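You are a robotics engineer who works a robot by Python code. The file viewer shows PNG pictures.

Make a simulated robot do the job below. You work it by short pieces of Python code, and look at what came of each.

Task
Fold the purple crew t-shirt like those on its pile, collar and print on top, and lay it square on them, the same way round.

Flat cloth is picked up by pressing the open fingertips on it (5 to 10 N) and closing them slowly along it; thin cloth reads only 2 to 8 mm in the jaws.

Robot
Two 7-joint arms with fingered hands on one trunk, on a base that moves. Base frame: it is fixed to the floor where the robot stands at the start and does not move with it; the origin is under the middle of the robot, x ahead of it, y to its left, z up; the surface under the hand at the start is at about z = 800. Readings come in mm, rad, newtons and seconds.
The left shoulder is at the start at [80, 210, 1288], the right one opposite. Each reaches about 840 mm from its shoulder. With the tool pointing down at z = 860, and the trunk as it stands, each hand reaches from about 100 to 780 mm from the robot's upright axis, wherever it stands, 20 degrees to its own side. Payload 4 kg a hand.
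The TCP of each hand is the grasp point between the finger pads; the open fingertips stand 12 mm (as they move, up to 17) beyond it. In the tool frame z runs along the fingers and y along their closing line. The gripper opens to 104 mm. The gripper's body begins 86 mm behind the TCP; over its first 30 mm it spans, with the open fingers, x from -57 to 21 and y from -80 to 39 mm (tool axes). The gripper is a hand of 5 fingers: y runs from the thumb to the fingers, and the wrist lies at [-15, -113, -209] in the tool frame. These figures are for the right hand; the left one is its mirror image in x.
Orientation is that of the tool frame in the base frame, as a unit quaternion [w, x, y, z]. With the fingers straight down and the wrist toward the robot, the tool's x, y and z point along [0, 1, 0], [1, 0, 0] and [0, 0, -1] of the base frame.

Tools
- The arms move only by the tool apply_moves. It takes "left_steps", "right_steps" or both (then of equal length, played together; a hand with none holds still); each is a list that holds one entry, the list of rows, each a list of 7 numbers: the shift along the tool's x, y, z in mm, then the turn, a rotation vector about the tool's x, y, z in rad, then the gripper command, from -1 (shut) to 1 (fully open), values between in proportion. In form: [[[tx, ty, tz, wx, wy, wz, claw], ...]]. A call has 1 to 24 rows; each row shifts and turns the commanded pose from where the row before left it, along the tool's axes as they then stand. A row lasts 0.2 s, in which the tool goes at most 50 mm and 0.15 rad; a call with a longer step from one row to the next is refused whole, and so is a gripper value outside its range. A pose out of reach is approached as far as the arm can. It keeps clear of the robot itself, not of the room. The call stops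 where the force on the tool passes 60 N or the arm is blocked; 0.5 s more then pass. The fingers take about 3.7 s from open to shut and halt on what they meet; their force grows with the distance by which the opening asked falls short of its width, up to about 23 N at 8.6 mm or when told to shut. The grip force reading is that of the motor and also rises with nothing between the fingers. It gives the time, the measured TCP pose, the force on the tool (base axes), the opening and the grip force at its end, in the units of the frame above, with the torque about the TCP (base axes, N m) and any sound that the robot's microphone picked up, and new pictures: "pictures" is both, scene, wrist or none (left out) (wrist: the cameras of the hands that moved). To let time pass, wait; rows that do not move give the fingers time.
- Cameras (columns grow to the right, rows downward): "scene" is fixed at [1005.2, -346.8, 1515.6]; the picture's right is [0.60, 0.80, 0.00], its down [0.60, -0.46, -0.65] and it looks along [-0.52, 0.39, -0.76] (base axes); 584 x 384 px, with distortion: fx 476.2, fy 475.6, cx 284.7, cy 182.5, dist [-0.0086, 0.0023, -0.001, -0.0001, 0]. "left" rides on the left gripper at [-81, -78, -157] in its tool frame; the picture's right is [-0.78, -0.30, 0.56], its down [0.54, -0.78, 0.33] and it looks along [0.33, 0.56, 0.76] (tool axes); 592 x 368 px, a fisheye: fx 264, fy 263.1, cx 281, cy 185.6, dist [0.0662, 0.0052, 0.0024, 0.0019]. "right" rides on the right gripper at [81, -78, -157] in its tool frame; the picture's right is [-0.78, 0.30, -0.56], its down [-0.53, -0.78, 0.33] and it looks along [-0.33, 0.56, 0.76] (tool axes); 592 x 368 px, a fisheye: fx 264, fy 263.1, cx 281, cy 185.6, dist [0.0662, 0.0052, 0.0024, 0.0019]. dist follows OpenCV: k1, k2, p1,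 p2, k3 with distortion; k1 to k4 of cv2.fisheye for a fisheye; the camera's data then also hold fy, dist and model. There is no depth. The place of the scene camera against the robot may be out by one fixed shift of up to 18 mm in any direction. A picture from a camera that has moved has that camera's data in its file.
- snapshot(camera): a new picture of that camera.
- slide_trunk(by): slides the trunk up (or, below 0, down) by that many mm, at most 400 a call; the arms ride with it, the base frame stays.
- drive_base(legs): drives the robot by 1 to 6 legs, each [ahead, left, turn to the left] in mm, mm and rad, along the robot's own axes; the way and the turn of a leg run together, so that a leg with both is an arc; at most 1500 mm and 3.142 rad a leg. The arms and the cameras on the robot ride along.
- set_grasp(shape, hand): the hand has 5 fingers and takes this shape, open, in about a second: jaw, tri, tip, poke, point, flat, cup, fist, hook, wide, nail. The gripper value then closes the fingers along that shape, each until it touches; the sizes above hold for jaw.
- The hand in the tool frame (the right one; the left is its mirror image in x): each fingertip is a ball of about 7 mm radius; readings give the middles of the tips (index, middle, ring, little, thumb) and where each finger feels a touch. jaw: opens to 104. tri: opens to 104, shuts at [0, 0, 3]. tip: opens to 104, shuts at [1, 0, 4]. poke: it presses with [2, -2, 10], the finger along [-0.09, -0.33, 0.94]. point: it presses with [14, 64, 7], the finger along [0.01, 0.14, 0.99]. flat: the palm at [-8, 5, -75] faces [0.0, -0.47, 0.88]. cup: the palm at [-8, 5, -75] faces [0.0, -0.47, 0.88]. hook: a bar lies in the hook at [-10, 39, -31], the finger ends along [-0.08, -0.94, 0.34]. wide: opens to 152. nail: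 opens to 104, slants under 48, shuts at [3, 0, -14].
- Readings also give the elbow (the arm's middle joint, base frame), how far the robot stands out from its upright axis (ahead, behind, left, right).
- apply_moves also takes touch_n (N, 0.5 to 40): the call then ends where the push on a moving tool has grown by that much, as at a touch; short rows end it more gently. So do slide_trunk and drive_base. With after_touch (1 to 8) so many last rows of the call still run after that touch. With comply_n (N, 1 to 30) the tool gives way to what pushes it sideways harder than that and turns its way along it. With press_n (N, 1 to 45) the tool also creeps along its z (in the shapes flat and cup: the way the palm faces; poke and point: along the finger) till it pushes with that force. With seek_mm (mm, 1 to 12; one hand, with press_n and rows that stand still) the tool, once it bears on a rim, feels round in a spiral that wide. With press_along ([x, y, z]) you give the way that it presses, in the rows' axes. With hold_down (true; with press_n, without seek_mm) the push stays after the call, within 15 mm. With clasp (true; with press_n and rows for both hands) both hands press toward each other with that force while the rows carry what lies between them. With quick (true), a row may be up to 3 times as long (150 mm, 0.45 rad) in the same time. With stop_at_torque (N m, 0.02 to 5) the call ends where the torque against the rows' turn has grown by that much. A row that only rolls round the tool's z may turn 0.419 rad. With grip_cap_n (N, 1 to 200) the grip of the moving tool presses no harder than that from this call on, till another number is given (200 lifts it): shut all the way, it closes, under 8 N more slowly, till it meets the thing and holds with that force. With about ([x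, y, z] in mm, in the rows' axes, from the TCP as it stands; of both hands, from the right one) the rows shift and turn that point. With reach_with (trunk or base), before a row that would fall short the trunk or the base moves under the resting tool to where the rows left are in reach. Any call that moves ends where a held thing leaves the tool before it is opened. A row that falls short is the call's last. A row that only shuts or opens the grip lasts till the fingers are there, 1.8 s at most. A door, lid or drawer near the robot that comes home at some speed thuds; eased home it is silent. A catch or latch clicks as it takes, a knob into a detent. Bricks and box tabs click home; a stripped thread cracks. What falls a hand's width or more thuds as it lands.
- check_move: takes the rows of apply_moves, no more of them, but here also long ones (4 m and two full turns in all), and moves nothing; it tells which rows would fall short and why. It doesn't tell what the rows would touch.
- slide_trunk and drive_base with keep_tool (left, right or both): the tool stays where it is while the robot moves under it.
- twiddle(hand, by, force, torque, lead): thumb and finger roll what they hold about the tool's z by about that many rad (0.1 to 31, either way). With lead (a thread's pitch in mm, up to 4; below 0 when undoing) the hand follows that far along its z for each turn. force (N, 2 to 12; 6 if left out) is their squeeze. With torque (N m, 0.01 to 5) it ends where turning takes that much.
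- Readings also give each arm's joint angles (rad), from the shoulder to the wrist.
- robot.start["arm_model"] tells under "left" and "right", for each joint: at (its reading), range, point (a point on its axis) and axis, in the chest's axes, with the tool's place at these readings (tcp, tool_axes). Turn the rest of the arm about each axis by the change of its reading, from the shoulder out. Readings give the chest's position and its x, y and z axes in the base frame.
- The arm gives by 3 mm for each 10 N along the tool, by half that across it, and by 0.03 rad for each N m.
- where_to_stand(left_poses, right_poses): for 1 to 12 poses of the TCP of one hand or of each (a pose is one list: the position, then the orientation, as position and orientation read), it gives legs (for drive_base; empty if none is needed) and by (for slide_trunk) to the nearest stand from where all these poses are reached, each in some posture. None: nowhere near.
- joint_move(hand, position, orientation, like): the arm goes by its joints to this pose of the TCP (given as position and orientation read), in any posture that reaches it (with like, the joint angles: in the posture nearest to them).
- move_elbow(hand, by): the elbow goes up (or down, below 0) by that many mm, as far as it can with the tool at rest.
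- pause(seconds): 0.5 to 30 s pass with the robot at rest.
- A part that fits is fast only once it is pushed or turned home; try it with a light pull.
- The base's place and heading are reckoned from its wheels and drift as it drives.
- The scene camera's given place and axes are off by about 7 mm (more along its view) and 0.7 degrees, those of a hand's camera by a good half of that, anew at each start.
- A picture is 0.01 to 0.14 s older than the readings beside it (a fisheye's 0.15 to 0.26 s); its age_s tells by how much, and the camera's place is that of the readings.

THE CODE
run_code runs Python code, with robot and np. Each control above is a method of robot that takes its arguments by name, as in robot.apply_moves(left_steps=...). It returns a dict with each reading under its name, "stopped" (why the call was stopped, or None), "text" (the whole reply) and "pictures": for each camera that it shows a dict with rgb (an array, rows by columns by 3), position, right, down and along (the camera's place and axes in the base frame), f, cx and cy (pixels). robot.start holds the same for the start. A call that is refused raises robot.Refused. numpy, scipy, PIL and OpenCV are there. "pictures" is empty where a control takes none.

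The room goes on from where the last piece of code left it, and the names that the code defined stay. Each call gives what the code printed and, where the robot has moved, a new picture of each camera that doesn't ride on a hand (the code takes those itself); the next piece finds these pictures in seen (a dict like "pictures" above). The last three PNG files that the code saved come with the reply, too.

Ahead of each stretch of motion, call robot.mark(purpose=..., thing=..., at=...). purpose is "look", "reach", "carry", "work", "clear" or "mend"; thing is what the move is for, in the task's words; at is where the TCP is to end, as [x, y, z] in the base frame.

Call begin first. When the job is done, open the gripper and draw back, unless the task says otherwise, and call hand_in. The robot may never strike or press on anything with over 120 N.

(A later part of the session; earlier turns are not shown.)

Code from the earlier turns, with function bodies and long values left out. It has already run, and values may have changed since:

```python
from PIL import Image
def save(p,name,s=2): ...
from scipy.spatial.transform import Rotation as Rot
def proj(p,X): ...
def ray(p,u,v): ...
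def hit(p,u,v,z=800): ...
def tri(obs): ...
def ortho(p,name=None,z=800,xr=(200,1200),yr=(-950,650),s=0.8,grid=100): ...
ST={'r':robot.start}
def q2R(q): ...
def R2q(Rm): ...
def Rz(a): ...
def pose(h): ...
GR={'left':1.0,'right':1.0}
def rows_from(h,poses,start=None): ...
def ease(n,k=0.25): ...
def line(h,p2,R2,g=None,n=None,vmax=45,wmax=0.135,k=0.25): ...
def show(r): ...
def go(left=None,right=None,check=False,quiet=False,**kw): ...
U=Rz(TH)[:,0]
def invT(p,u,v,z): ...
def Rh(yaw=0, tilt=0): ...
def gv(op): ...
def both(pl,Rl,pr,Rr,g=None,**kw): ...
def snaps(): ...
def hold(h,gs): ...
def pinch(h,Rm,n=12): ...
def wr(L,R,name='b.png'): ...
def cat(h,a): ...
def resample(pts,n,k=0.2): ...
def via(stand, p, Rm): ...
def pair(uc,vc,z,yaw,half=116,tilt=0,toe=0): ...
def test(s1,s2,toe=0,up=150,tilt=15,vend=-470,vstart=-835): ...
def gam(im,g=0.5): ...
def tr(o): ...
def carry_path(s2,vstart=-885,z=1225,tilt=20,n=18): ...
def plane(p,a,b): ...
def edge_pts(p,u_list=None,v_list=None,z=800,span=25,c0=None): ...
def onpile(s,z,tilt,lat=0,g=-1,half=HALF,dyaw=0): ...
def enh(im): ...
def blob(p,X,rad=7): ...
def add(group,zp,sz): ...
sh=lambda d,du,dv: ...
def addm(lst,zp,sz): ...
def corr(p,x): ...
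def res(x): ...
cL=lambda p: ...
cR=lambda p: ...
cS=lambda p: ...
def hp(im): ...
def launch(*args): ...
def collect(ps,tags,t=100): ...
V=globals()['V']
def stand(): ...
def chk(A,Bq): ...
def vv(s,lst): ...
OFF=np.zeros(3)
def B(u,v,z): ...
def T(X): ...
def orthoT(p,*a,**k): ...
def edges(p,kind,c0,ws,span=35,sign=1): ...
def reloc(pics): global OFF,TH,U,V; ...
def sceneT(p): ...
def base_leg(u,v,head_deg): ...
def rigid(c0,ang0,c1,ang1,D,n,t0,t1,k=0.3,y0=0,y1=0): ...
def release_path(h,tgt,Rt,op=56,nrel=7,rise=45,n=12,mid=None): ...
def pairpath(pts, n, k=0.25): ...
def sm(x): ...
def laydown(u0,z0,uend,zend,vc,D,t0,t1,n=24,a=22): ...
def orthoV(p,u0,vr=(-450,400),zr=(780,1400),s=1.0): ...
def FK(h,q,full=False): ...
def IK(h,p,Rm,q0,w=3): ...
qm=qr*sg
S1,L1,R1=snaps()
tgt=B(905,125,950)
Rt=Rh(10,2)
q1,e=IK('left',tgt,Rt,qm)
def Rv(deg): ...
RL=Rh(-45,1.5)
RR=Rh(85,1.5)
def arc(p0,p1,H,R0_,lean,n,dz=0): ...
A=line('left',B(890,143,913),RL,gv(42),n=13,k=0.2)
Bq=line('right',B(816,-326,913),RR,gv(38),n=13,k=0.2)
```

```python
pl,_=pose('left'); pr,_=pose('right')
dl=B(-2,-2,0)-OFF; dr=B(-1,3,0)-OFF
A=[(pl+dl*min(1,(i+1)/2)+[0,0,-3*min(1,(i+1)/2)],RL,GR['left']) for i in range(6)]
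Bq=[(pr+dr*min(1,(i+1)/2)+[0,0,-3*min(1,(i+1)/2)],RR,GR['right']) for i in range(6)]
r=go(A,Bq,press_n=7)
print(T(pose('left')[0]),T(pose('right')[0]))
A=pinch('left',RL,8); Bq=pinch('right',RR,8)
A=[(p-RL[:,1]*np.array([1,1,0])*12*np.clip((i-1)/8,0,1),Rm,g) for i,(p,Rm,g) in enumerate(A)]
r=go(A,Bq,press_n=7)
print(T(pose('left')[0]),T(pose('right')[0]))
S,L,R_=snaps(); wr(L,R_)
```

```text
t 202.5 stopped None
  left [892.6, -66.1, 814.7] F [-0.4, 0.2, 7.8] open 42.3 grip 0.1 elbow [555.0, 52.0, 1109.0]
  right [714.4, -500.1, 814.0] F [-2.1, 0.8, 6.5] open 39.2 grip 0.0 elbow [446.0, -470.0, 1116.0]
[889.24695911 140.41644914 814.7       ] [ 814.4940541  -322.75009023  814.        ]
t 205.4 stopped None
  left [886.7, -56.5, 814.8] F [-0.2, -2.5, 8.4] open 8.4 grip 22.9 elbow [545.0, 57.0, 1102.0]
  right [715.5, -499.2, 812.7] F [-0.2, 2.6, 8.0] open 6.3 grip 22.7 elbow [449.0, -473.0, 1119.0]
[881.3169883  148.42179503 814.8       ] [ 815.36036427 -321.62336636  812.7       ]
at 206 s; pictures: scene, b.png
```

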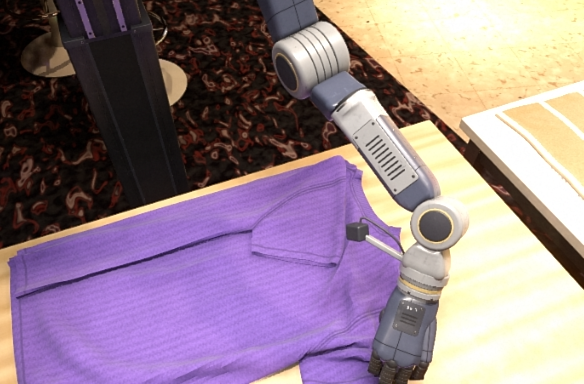

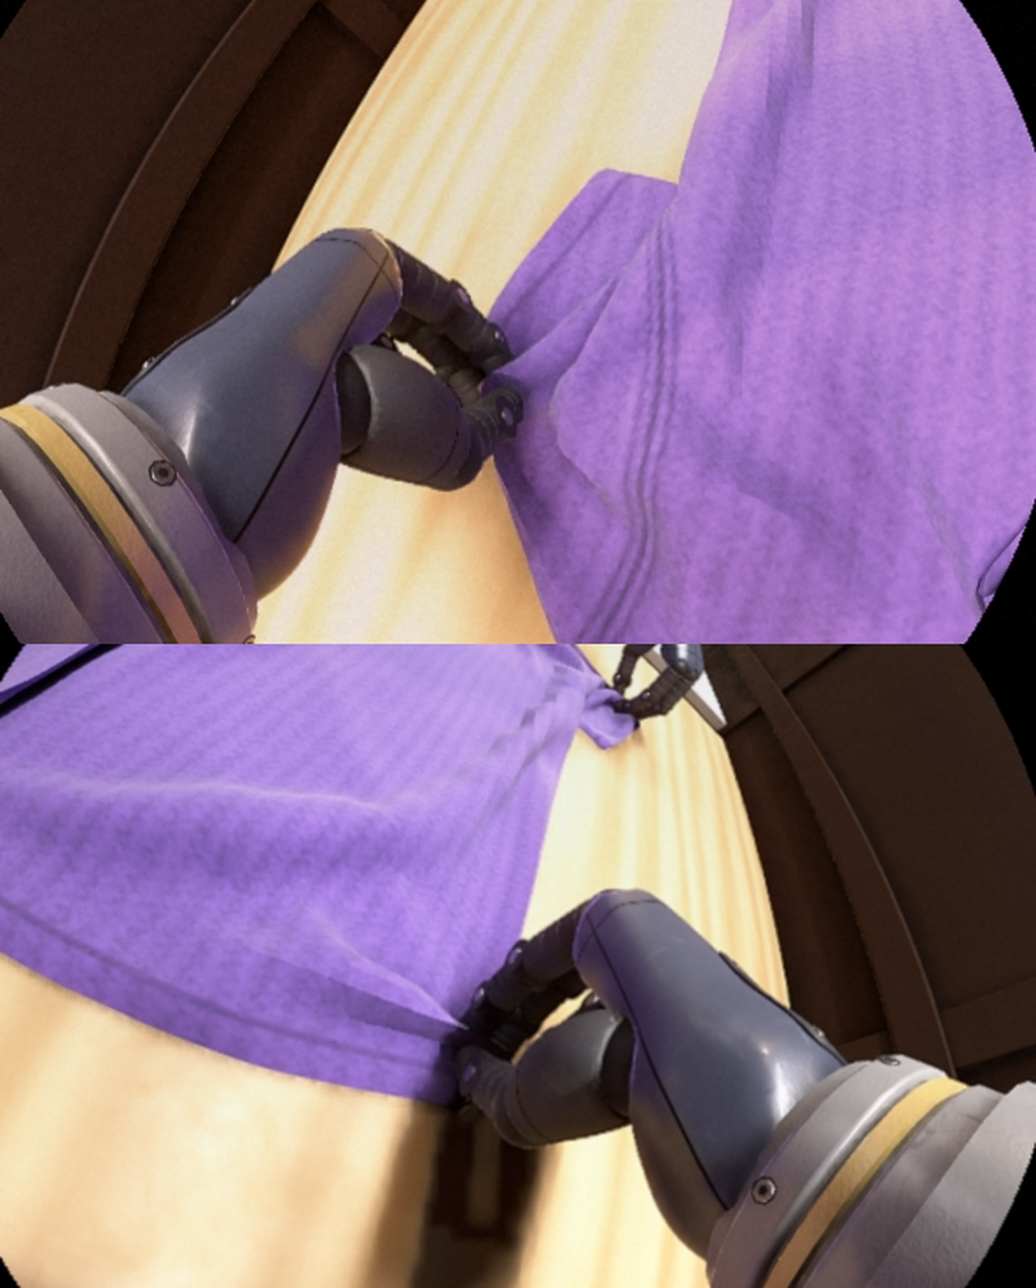

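```python
S0=S
pl=T(pose('left')[0]); pr=T(pose('right')[0])
A=arc(pl,(618,152,842),108,RL,22,15); Bq=arc(pr,(674,-326,832),58,RR,30,15)
if chk(A,Bq):
    robot.mark(purpose='mend',thing='purple crew t-shirt',at=list(map(float,A[-1][0])))
    r=go(A,Bq)
    S,L,R_=snaps(); wr(L,R_); save(S,'s.png')
    a=orthoT(sceneT(S0),None,z=805,ur=(420,900),vr=(-400,400),s=1.3,grid=50)
    b=orthoT(sceneT(S),None,z=805,ur=(420,900),vr=(-400,400),s=1.3,grid=50)
    Image.fromarray(np.vstack([a,b])).save('o1.png')
```

```text
every row is in reach
t 209.5 stopped None
  left [629.7, 8.7, 839.9] F [0.2, -1.1, 1.6] open 5.6 grip 23.0 elbow [265.0, -23.0, 1076.0]
  right [575.7, -471.7, 829.5] F [-0.3, 2.1, 0.8] open 2.4 grip 23.4 elbow [252.0, -345.0, 1052.0]
at 210 s; pictures: scene, b.png, s.png, o1.png
```

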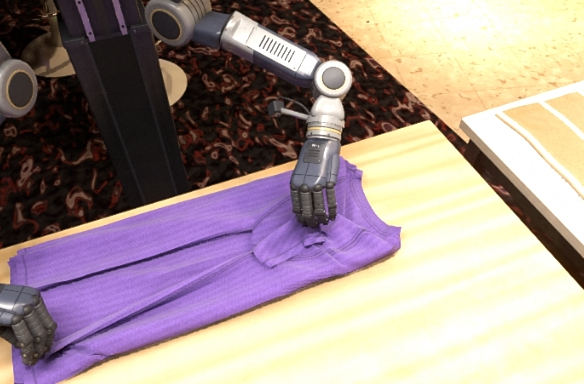

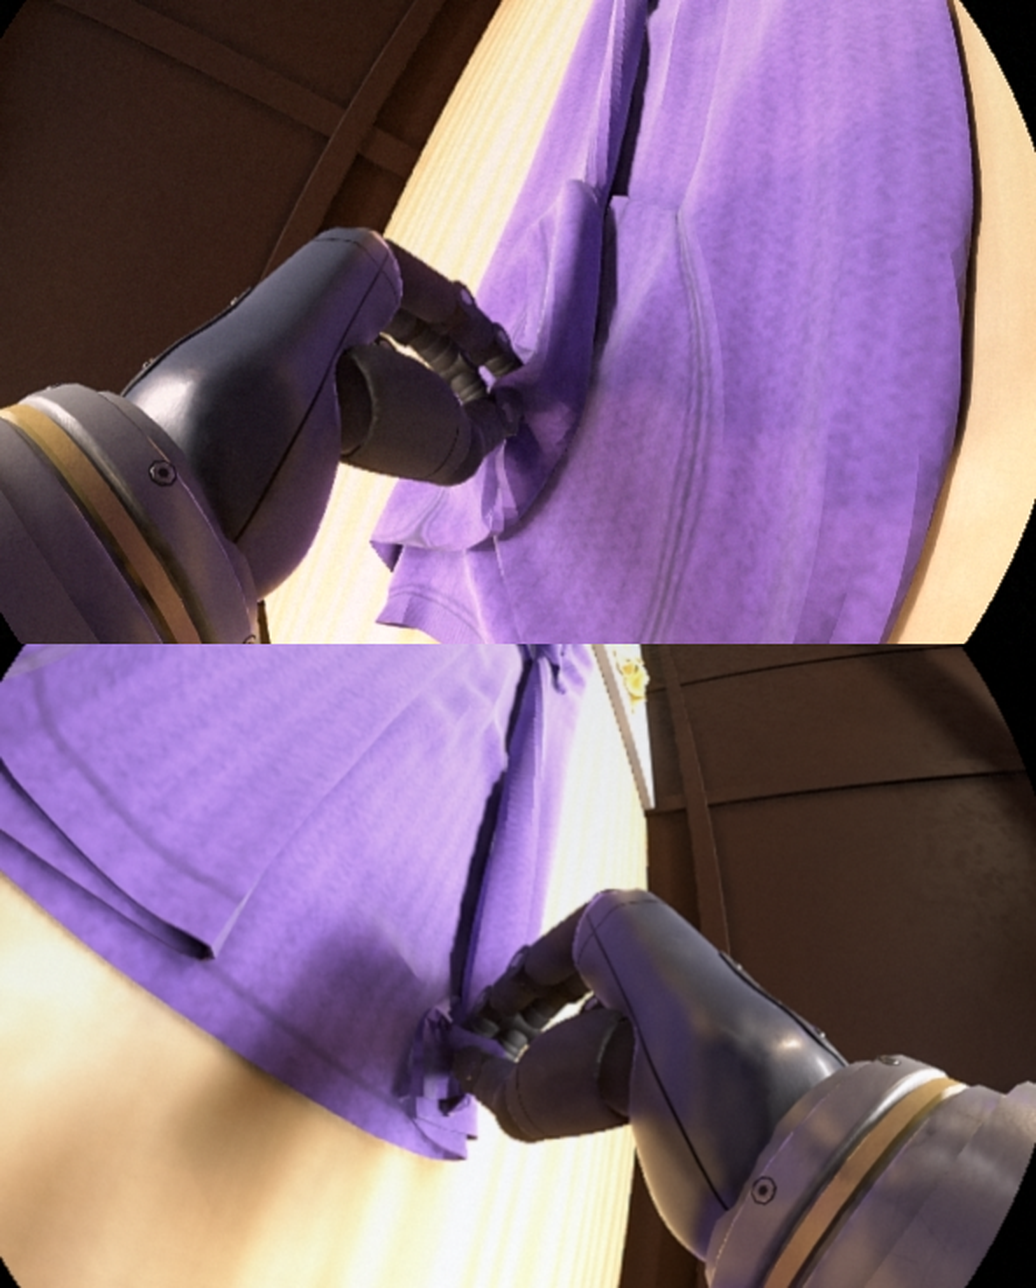

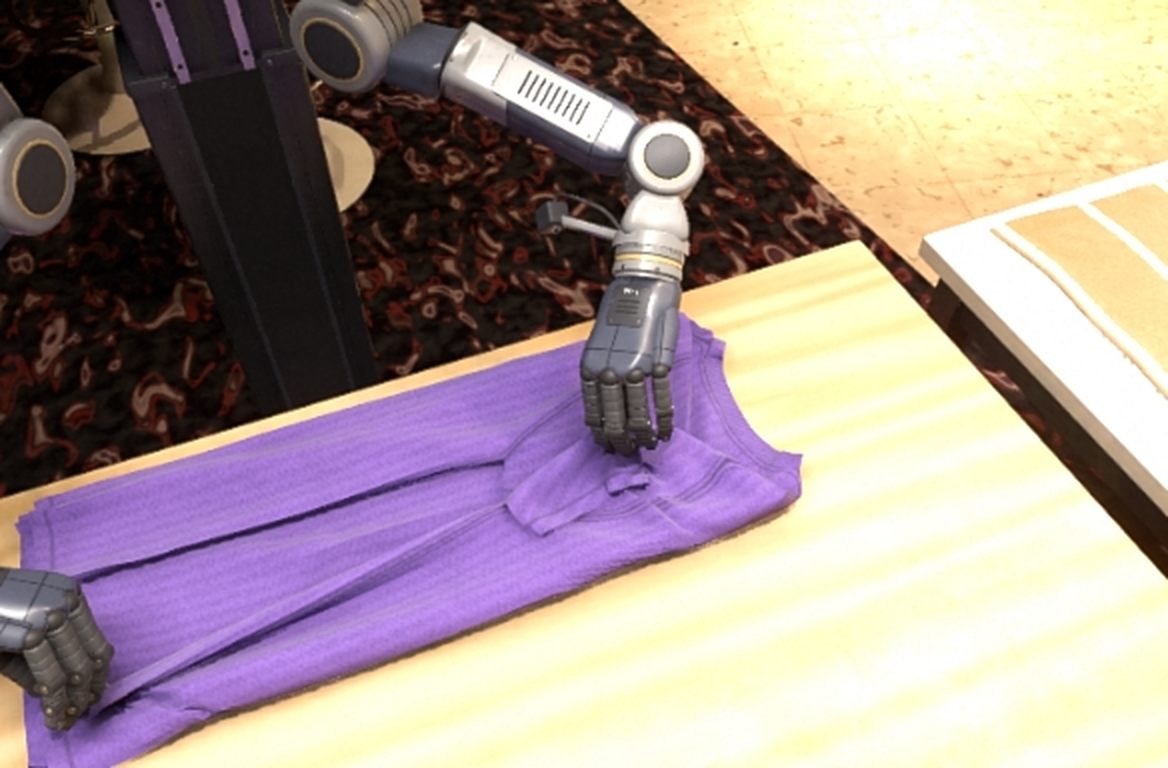

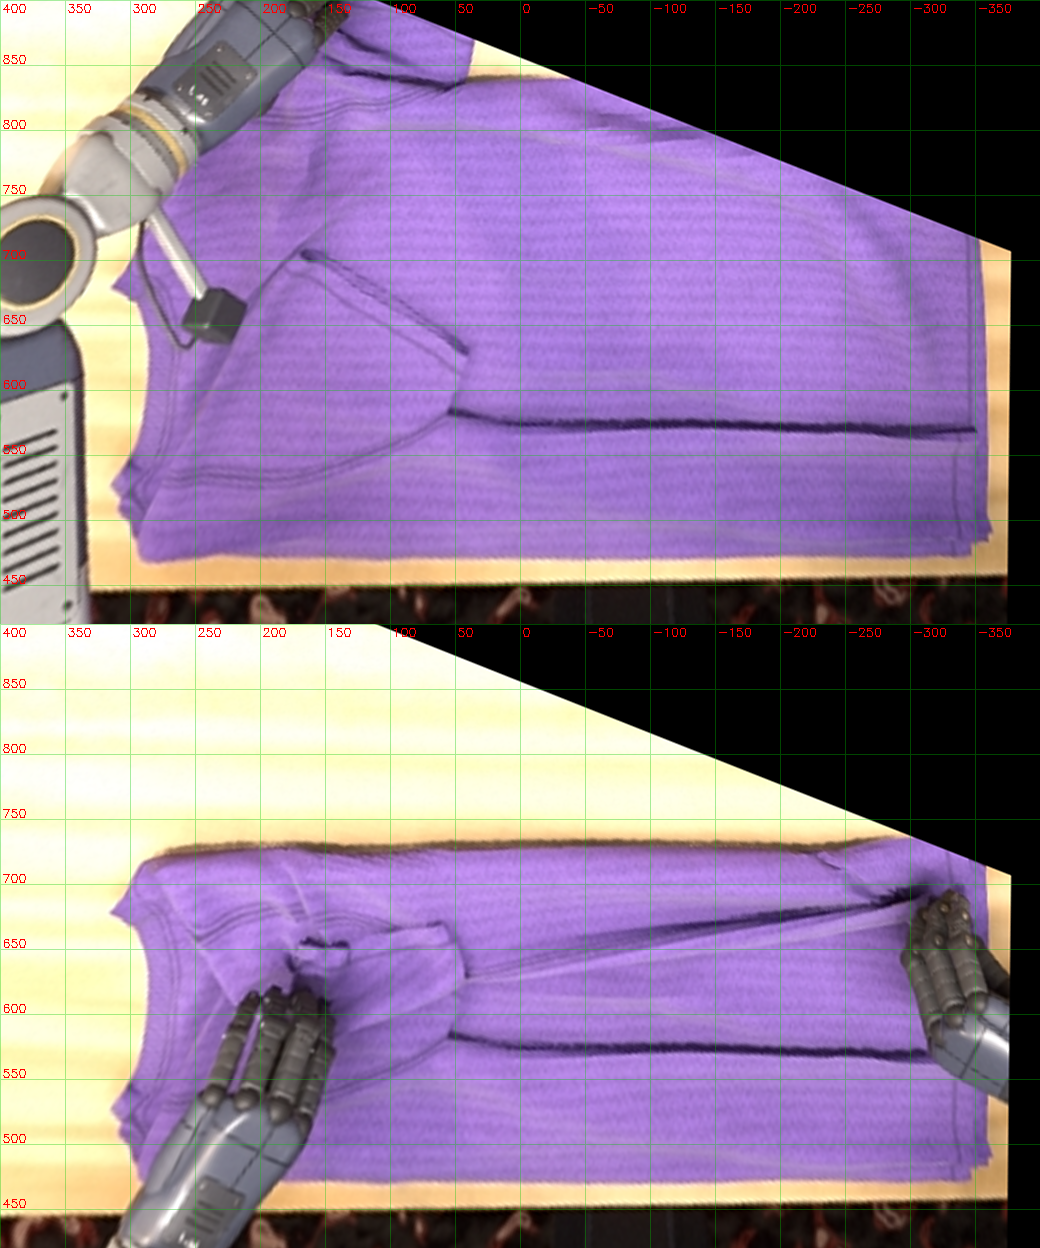

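```python
Rl=A[-1][1]; Rr=Bq[-1][1]
A=[(B(*p),Rl,-1) for p in [(621,152,848),(631,152,858),(641,152,856),(645,152,846),(645,152,840)]]
Bq=[(B(*p),Rr,-1) for p in [(674,-326,833),(675,-326,836),(676,-326,836),(676,-326,833),(676,-326,831)]]
robot.mark(purpose='mend',thing='purple crew t-shirt',at=list(map(float,A[-1][0])))
r=go(A,Bq)
S,L,R_=snaps(); wr(L,R_)
b=orthoT(sceneT(S),'o1.png',z=805,ur=(420,900),vr=(-400,400),s=1.5,grid=50)
```

```text
t 211.0 stopped None
  left [657.4, 0.5, 840.0] F [-0.4, -0.9, 0.8] open 5.6 grip 22.5 elbow [281.0, -15.0, 1069.0]
  right [579.1, -471.2, 830.7] F [-2.2, 1.7, 0.3] open 2.4 grip 22.9 elbow [253.0, -346.0, 1052.0]
at 211 s; pictures: scene, b.png, o1.png
```

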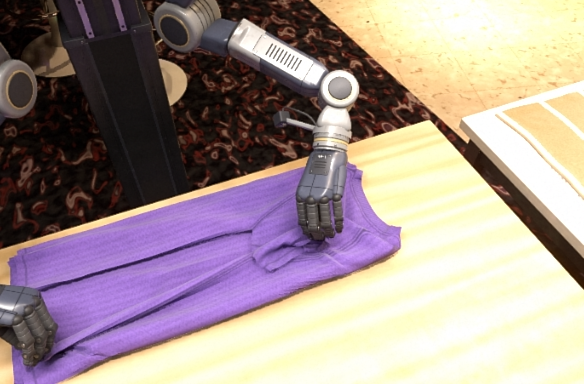

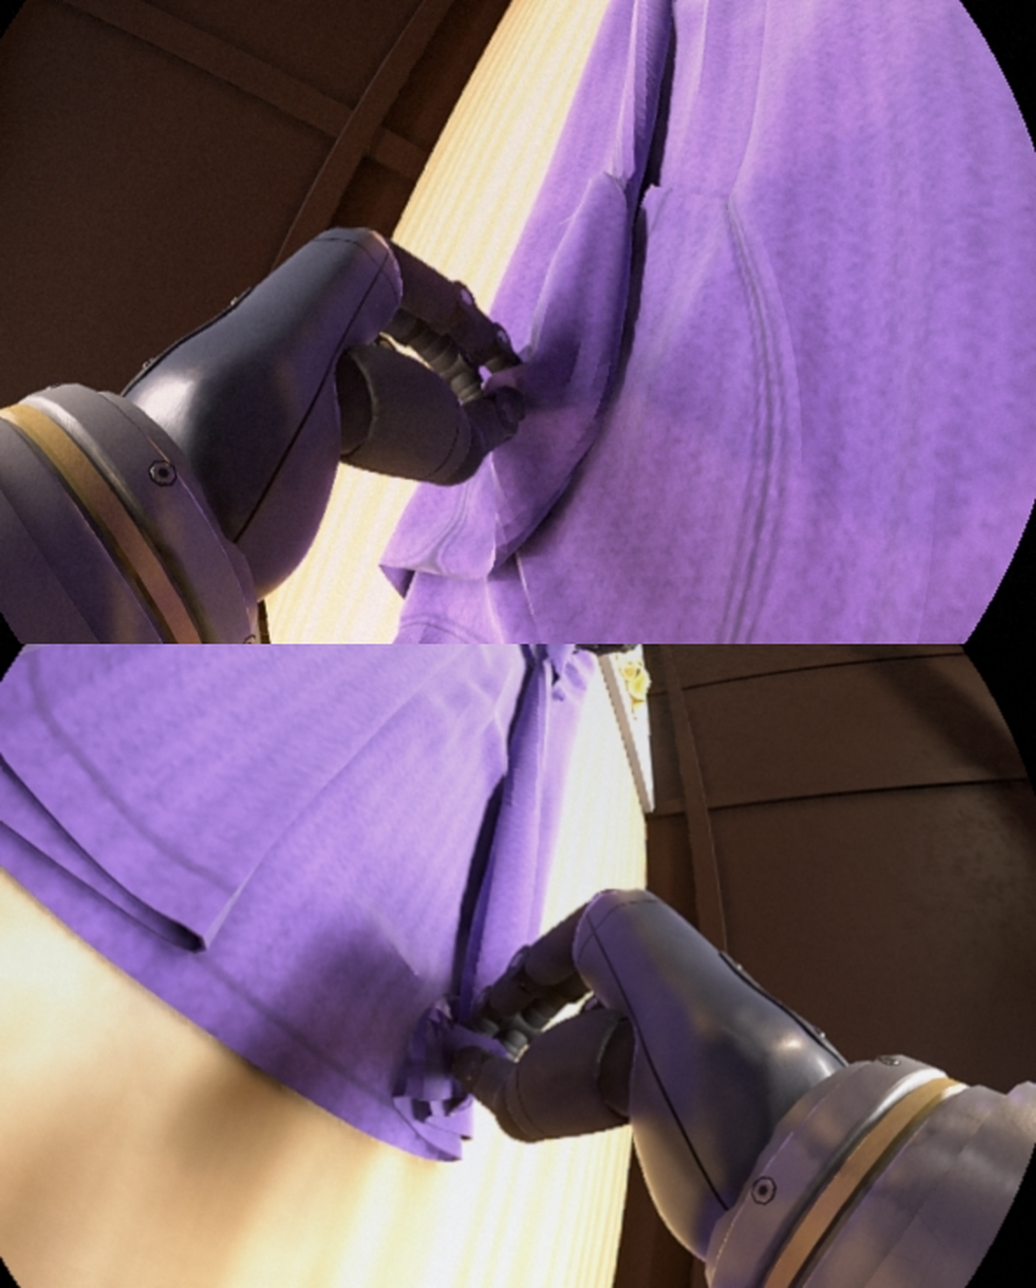

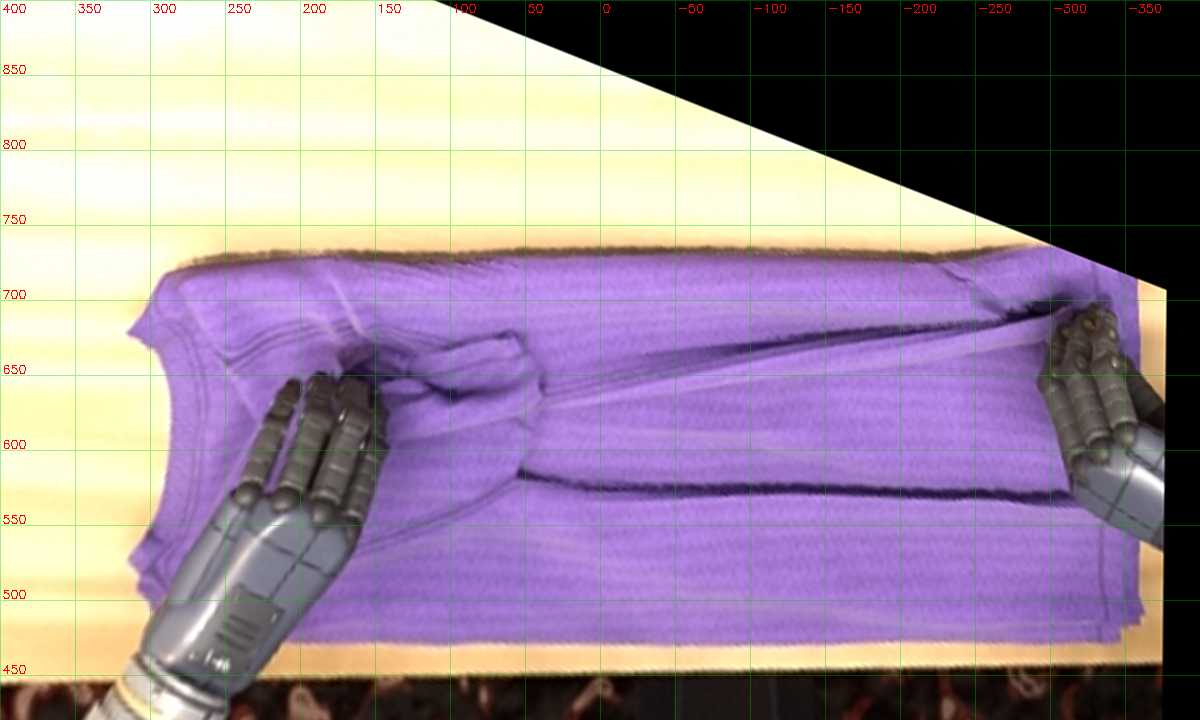

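```python
print(ST['r']['left_joint angles'],ST['r']['right_joint angles'],ST['r']['trunk travel left (down, up)'])
def short(A,Bq):
    c=robot.check_move(left_steps=[rows_from('left',A)],right_steps=[rows_from('right',Bq)])
    return ' | '.join(t[:120] for t in c['text'].split('\n') if 'fingertips' not in t)
def Dposes(dz,yaw=-90,v0=-325,v1=-735):
    Lp=[(706,v0,950+dz,yaw,2),(706,v0,812+dz,yaw,2),(708,v0-80,900+dz,yaw,-5),(712,(v0+v1)/2,905+dz,yaw,-10),(720,v1,885+dz,yaw,-10),(720,v1,960+dz,yaw,0)]
    Rp=[(u-216,v,z,y,t) for u,v,z,y,t in Lp]
    return Lp,Rp
up=lambda h:[(pose(h)[0]+[0,0,120],pose(h)[1],0)]
for hd in (-45,-60,-75):
  for su in (285,):
    for sv in (-100,-170,-240):
      for dz in (0,-90):
        s=(su,sv,hd); Lp,Rp=Dposes(dz)
        print(s,dz,short(up('left')+vv(s,Lp),up('right')+vv(s,Rp)))
```

```text
[0.705, -0.298, 0.026, 1.569, 1.052, -1.19, -2.011] [0.464, -0.073, 0.138, 1.431, 0.885, -1.419, -2.447] [-724.0, 116.0]
(285, -100, -45) 0 left hand would fall short: row 6, 7 (row 6: joint 4 at its end (1 is at the shoulder); short by 150.0 mm and 0.0 rad; n | right hand would fall short: row 6, 7 (row 6: joint 1 at its end (1 is at the shoulder); short by 194.0 mm and 0.0 rad; 
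(285, -100, -45) -90 left hand would fall short: row 6, 7 (row 6: joint 4 at its end (1 is at the shoulder); short by 197.0 mm and 0.0 rad; n | right hand would fall short: row 2 (row 2: the arm would meet the robot's body; short by 105.0 mm and 0.942 rad; another
(285, -170, -45) 0 left hand would fall short: row 6, 7 (row 6: joint 4 at its end (1 is at the shoulder); short by 84.0 mm and 0.0 rad; th | right hand would fall short: row 2, 6, 7 (row 2: the arm would meet the robot's body; short by 125.0 mm and 0.942 rad; a
(285, -170, -45) -90 left hand would fall short: row 6, 7 (row 6: joint 4 at its end (1 is at the shoulder); short by 132.0 mm and 0.0 rad; t | right hand would fall short: row 2 (row 2: the arm would meet the robot's body; short by 152.0 mm and 1.1 rad; another p
(285, -240, -45) 0 left hand would fall short: row 6 (row 6: joint 4 at its end (1 is at the shoulder); short by 18.0 mm and 0.0 rad; anoth | right hand would fall short: row 2, 6, 7 (row 2: the arm would meet the robot's body; short by 185.0 mm and 1.152 rad; a
(285, -240, -45) -90 left hand would fall short: row 6, 7 (row 6: joint 4 at its end (1 is at the shoulder); short by 68.0 mm and 0.0 rad; an | right hand would fall short: row 2, 3, 6, 7 (row 2: the arm would meet the robot's body; short by 199.0 mm and 1.204 rad
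(285, -100, -60) 0 left hand would fall short: row 6, 7 (row 6: joint 4 at its end (1 is at the shoulder); short by 89.0 mm and 0.0 rad; no
(285, -100, -60) -90 left hand would fall short: row 6, 7 (row 6: joint 4 at its end (1 is at the shoulder); short by 136.0 mm and 0.0 rad; n | right hand would fall short: row 2, 6 (row 2: the arm would meet the robot's body; short by 47.0 mm and 0.279 rad; anoth
(285, -170, -60) 0 left hand would fall short: row 6 (row 6: joint 4 at its end (1 is at the shoulder); short by 22.0 mm and 0.0 rad; anoth | right hand would fall short: row 2 (row 2: the arm would meet the robot's body; short by 86.0 mm and 0.471 rad; another 
(285, -170, -60) -90 left hand would fall short: row 6, 7 (row 6: joint 4 at its end (1 is at the shoulder); short by 72.0 mm and 0.0 rad; th | right hand would fall short: row 2 (row 2: the arm would meet the robot's body; short by 162.0 mm and 0.873 rad; another
(285, -240, -60) 0 right hand would fall short: row 2 (row 2: the arm would meet the robot's body; short by 194.0 mm and 0.925 rad; another
(285, -240, -60) -90 left hand would fall short: row 6 (row 6: joint 4 at its end (1 is at the shoulder); short by 7.0 mm and 0.0 rad; anothe | right hand would fall short: row 2 (row 2: the arm would meet the robot's body; short by 220.0 mm and 1.012 rad; another
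(285, -100, -75) 0 left hand would fall short: row 6 (row 6: joint 4 at its end (1 is at the shoulder); short by 32.0 mm and 0.0 rad; anoth | right hand would fall short: row 6 (row 6: joint 4 at its end (1 is at the shoulder); short by 30.0 mm and 0.0 rad; anot
(285, -100, -75) -90 left hand would fall short: row 6, 7 (row 6: joint 4 at its end (1 is at the shoulder); short by 81.0 mm and 0.0 rad; th | right hand would fall short: row 6, 7 (row 6: joint 4 at its end (1 is at the shoulder); short by 92.0 mm and 0.0 rad; t
(285, -170, -75) 0 right hand would fall short: row 2, 6, 7 (row 2: the arm would meet the robot's body; short by 79.0 mm and 0.332 rad; an
(285, -170, -75) -90 left hand would fall short: row 6 (row 6: joint 4 at its end (1 is at the shoulder); short by 16.0 mm and 0.0 rad; anoth | right hand would fall short: row 2, 6 (row 2: the arm would meet the robot's body; short by 170.0 mm and 0.698 rad; anot
(285, -240, -75) 0 right hand would fall short: row 2 (row 2: the arm would meet the robot's body; short by 198.0 mm and 0.733 rad; another
(285, -240, -75) -90 right hand would fall short: row 2 (row 2: the arm would meet the robot's body; short by 228.0 mm and 0.838 rad; another
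at 211 s; pictures: scene
```

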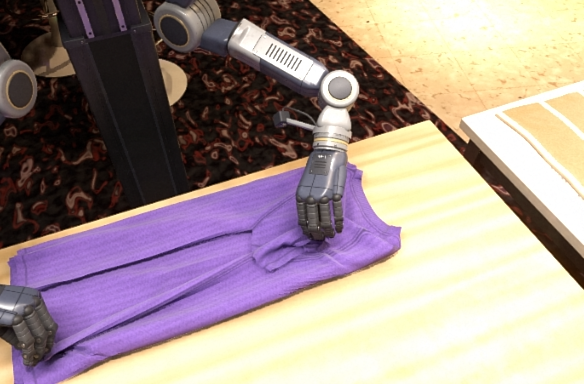

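```python
print(ST['r']['stands out'], robot.start['stands out'] if 'stands out' in robot.start else None)
sS=sceneT(S)
print('neighbour corner',np.round(T(hit(sS,461,120,800))),np.round(T(hit(sS,583,82,800))))
def Ru(deg): return Rot.from_rotvec(U*np.radians(deg)).as_matrix()   # tips lean toward +v
print(np.round(Ru(30)@np.array([0,0,-1.])@np.c_[U,V,[0,0,1]],2))
def two(s,v,z,lean,dz,yl=-85,yr=85,un=490,uf=706):
    return (*via(s,B(un,v,z+dz),Ru(lean)@Rh(yl,1.5)),0),(*via(s,B(uf,v,z+dz),Ru(lean)@Rh(yr,1.5)),0)
for su in (170,210):
  for dz in (0,60):
    s0=(su,150,0); s1=(su,-220,0); s2=(su,-540,0)
    seq=[two(s0,262,950,0,dz),two(s0,262,812,0,dz),two(s0,200,900,8,dz),two(s0,100,950,15,dz),two(s1,-300,930,22,dz),two(s1,-335,850,25,dz),two(s1,-320,900,0,dz),two(s1,-320,815,0,dz),two(s1,-400,930,0,dz),two(s2,-745,900,0,dz),two(s2,-745,885,0,dz),two(s2,-700,1000,0,dz)]
    print(su,dz,short(up('left')+[a for a,b in seq],up('right')+[b for a,b in seq]))
```

```text
[430.0, 270.0, 390.0, 420.0] [580.0, 270.0, 300.0, 390.0]
neighbour corner [467. 601. 800.] [460. 969. 800.]
[-0.    0.5  -0.87]
170 0 every row is in reach
170 60 every row is in reach
210 0 every row is in reach
210 60 left hand would fall short: row 13 (row 13: the arm would meet the other arm; short by 91.0 mm and 0.0 rad; another post
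at 211 s; pictures: scene
```

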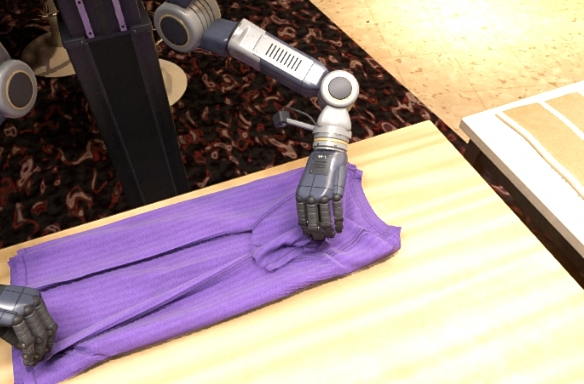

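```python
print('stools',np.round(T(hit(sS,60,55,0))),np.round(T(hit(sS,165,82,0))))
s0=(185,150,0)
(tl,Rtl,_),(tr_,Rtr,_)=two(s0,262,945,0,0)
print(np.round(T(tl)),np.round(T(tr_)))
def rel2(h,p_end,Rm,tgt,Rt,op,n):
    p,_=pose(h); out=[(p+(p_end-p)*s,Rm,-1) for s in (0.35,0.8,1.0)]
    zs=[0,1,4,10,19,31,45]; ops=np.linspace(16,op,7)
    for z,o in zip(zs,ops): out.append((p_end+[0,0,z],Rm,gv(o)))
    p1=out[-1][0]; c=np.array([p1[0],p1[1],tgt[2]+20]); w=Rot.from_matrix(Rm.T@Rt).as_rotvec()
    t=np.linspace(0,1,60)[:,None]; bez=(1-t)**2*p1+2*t*(1-t)*c+t**2*tgt
    d=np.r_[0,np.cumsum(np.linalg.norm(np.diff(bez,axis=0),axis=1))]
    tt=(np.arange(n)+0.5)/n; v=np.minimum(1,np.minimum(0.45+tt/0.3,(1-tt)/0.25)); s=np.cumsum(v)/v.sum()
    for f in s:
        q=np.array([np.interp(f*d[-1],d,bez[:,i]) for i in range(3)])
        out.append((q,Rm@Rot.from_rotvec(w*f).as_matrix(),gv(op)))
    return out
A=rel2('left',B(620,152,843),Rl,tl,Rtl,46,13); Bq=rel2('right',B(653,-326,832),Rr,tr_,Rtr,46,13)
print(max(np.linalg.norm(a[0]-b[0]) for a,b in zip(Bq[1:],Bq[:-1])))
if chk(A,Bq):
    robot.mark(purpose='mend',thing='purple crew t-shirt',at=list(map(float,A[-1][0])))
    r=go(A,Bq)
    S,L,R_=snaps(); wr(L,R_); save(S,'s.png')
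    b=orthoT(sceneT(S),'o1.png',z=805,ur=(420,900),vr=(-400,400),s=1.5,grid=50)
```

```text
stools [-1448.  -385.     0.] [-1003.    98.     0.]
[589.  23. 945.] [805.  24. 945.]
37.865678283276395
every row is in reach
t 217.4 stopped None
  left [572.6, -112.3, 944.3] F [1.6, -0.3, -1.6] open 44.1 grip 0.0 elbow [317.0, 34.0, 1055.0]
  right [784.2, -160.9, 944.9] F [0.7, 0.6, -1.1] open 45.1 grip 0.1 elbow [474.0, -367.0, 1117.0]
at 217 s; pictures: scene, b.png, s.png, o1.png
```

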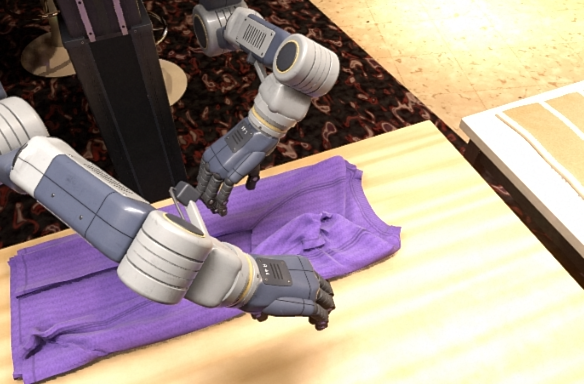

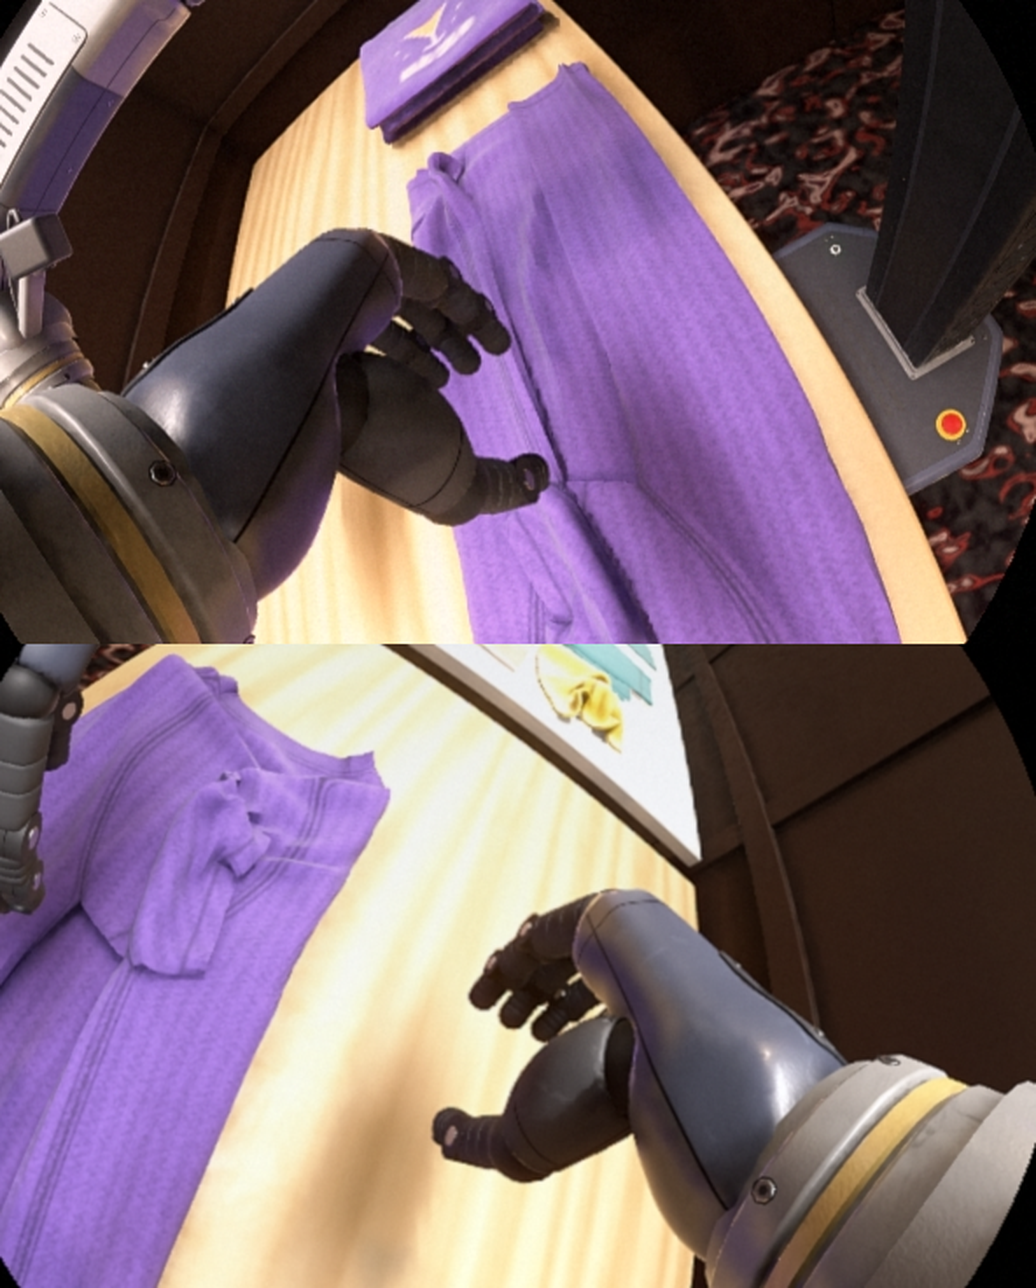

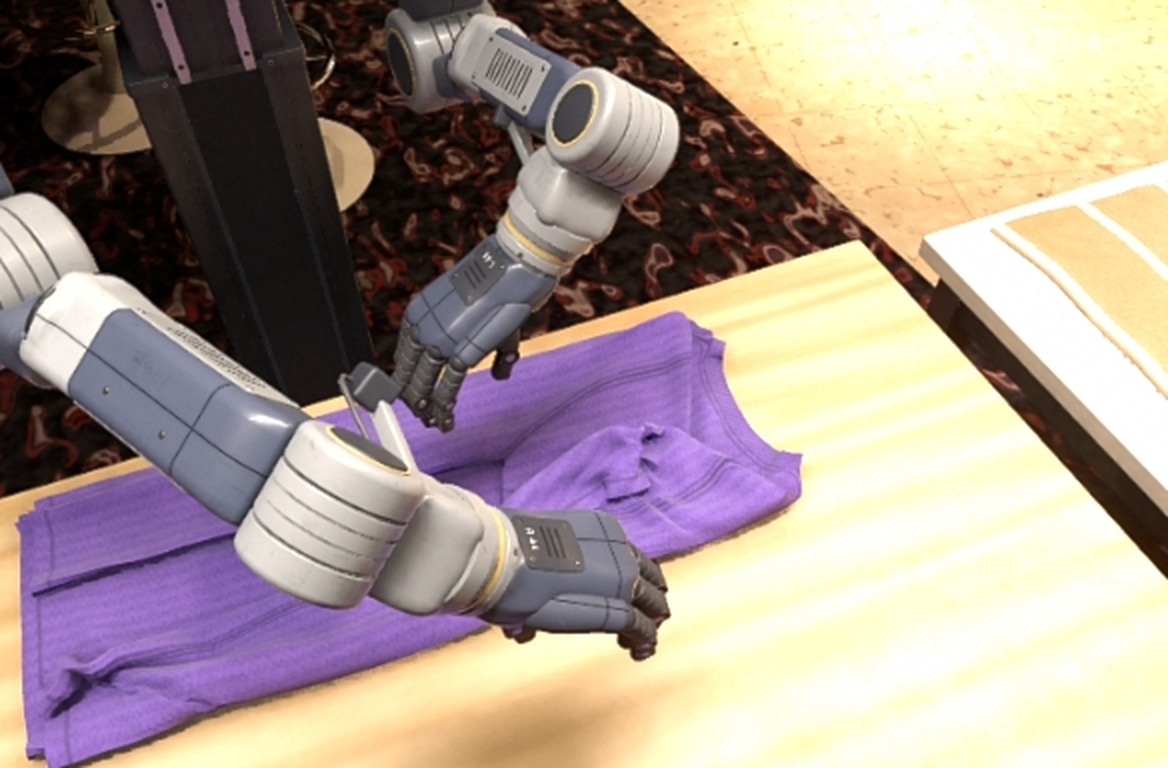

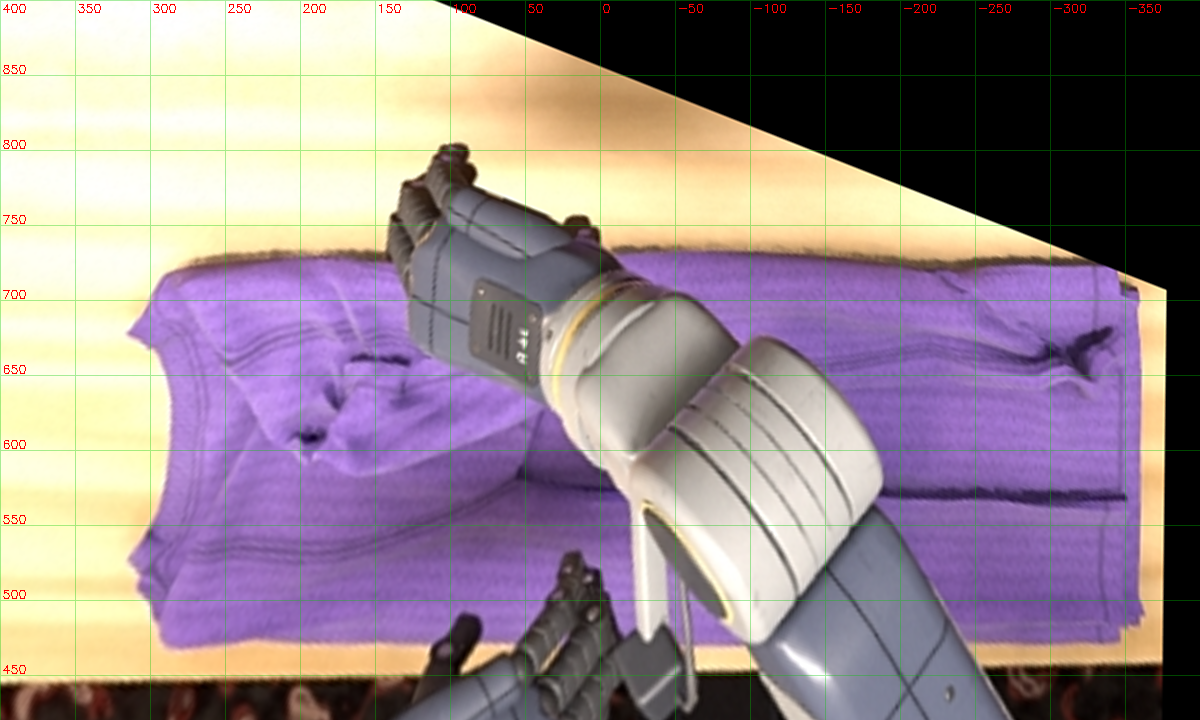

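```python
Image.fromarray(R_['rgb'][0:230,0:250]).resize((1125,1035),Image.LANCZOS).save('z1.png')
a=Image.fromarray(S['rgb'][300:384,0:120]).resize((1080,756),Image.LANCZOS)
b=Image.fromarray(L['rgb'][60:160,200:320]).resize((1080,900),Image.LANCZOS)
Image.fromarray(np.vstack([np.array(a),np.array(b)[:600]])).save('z2.png')
Image.fromarray(S['rgb'][150:290,240:410]).resize((1190,980),Image.LANCZOS).save('z3.png')
```

```text
at 217 s; pictures: z1.png, z2.png, z3.png
```

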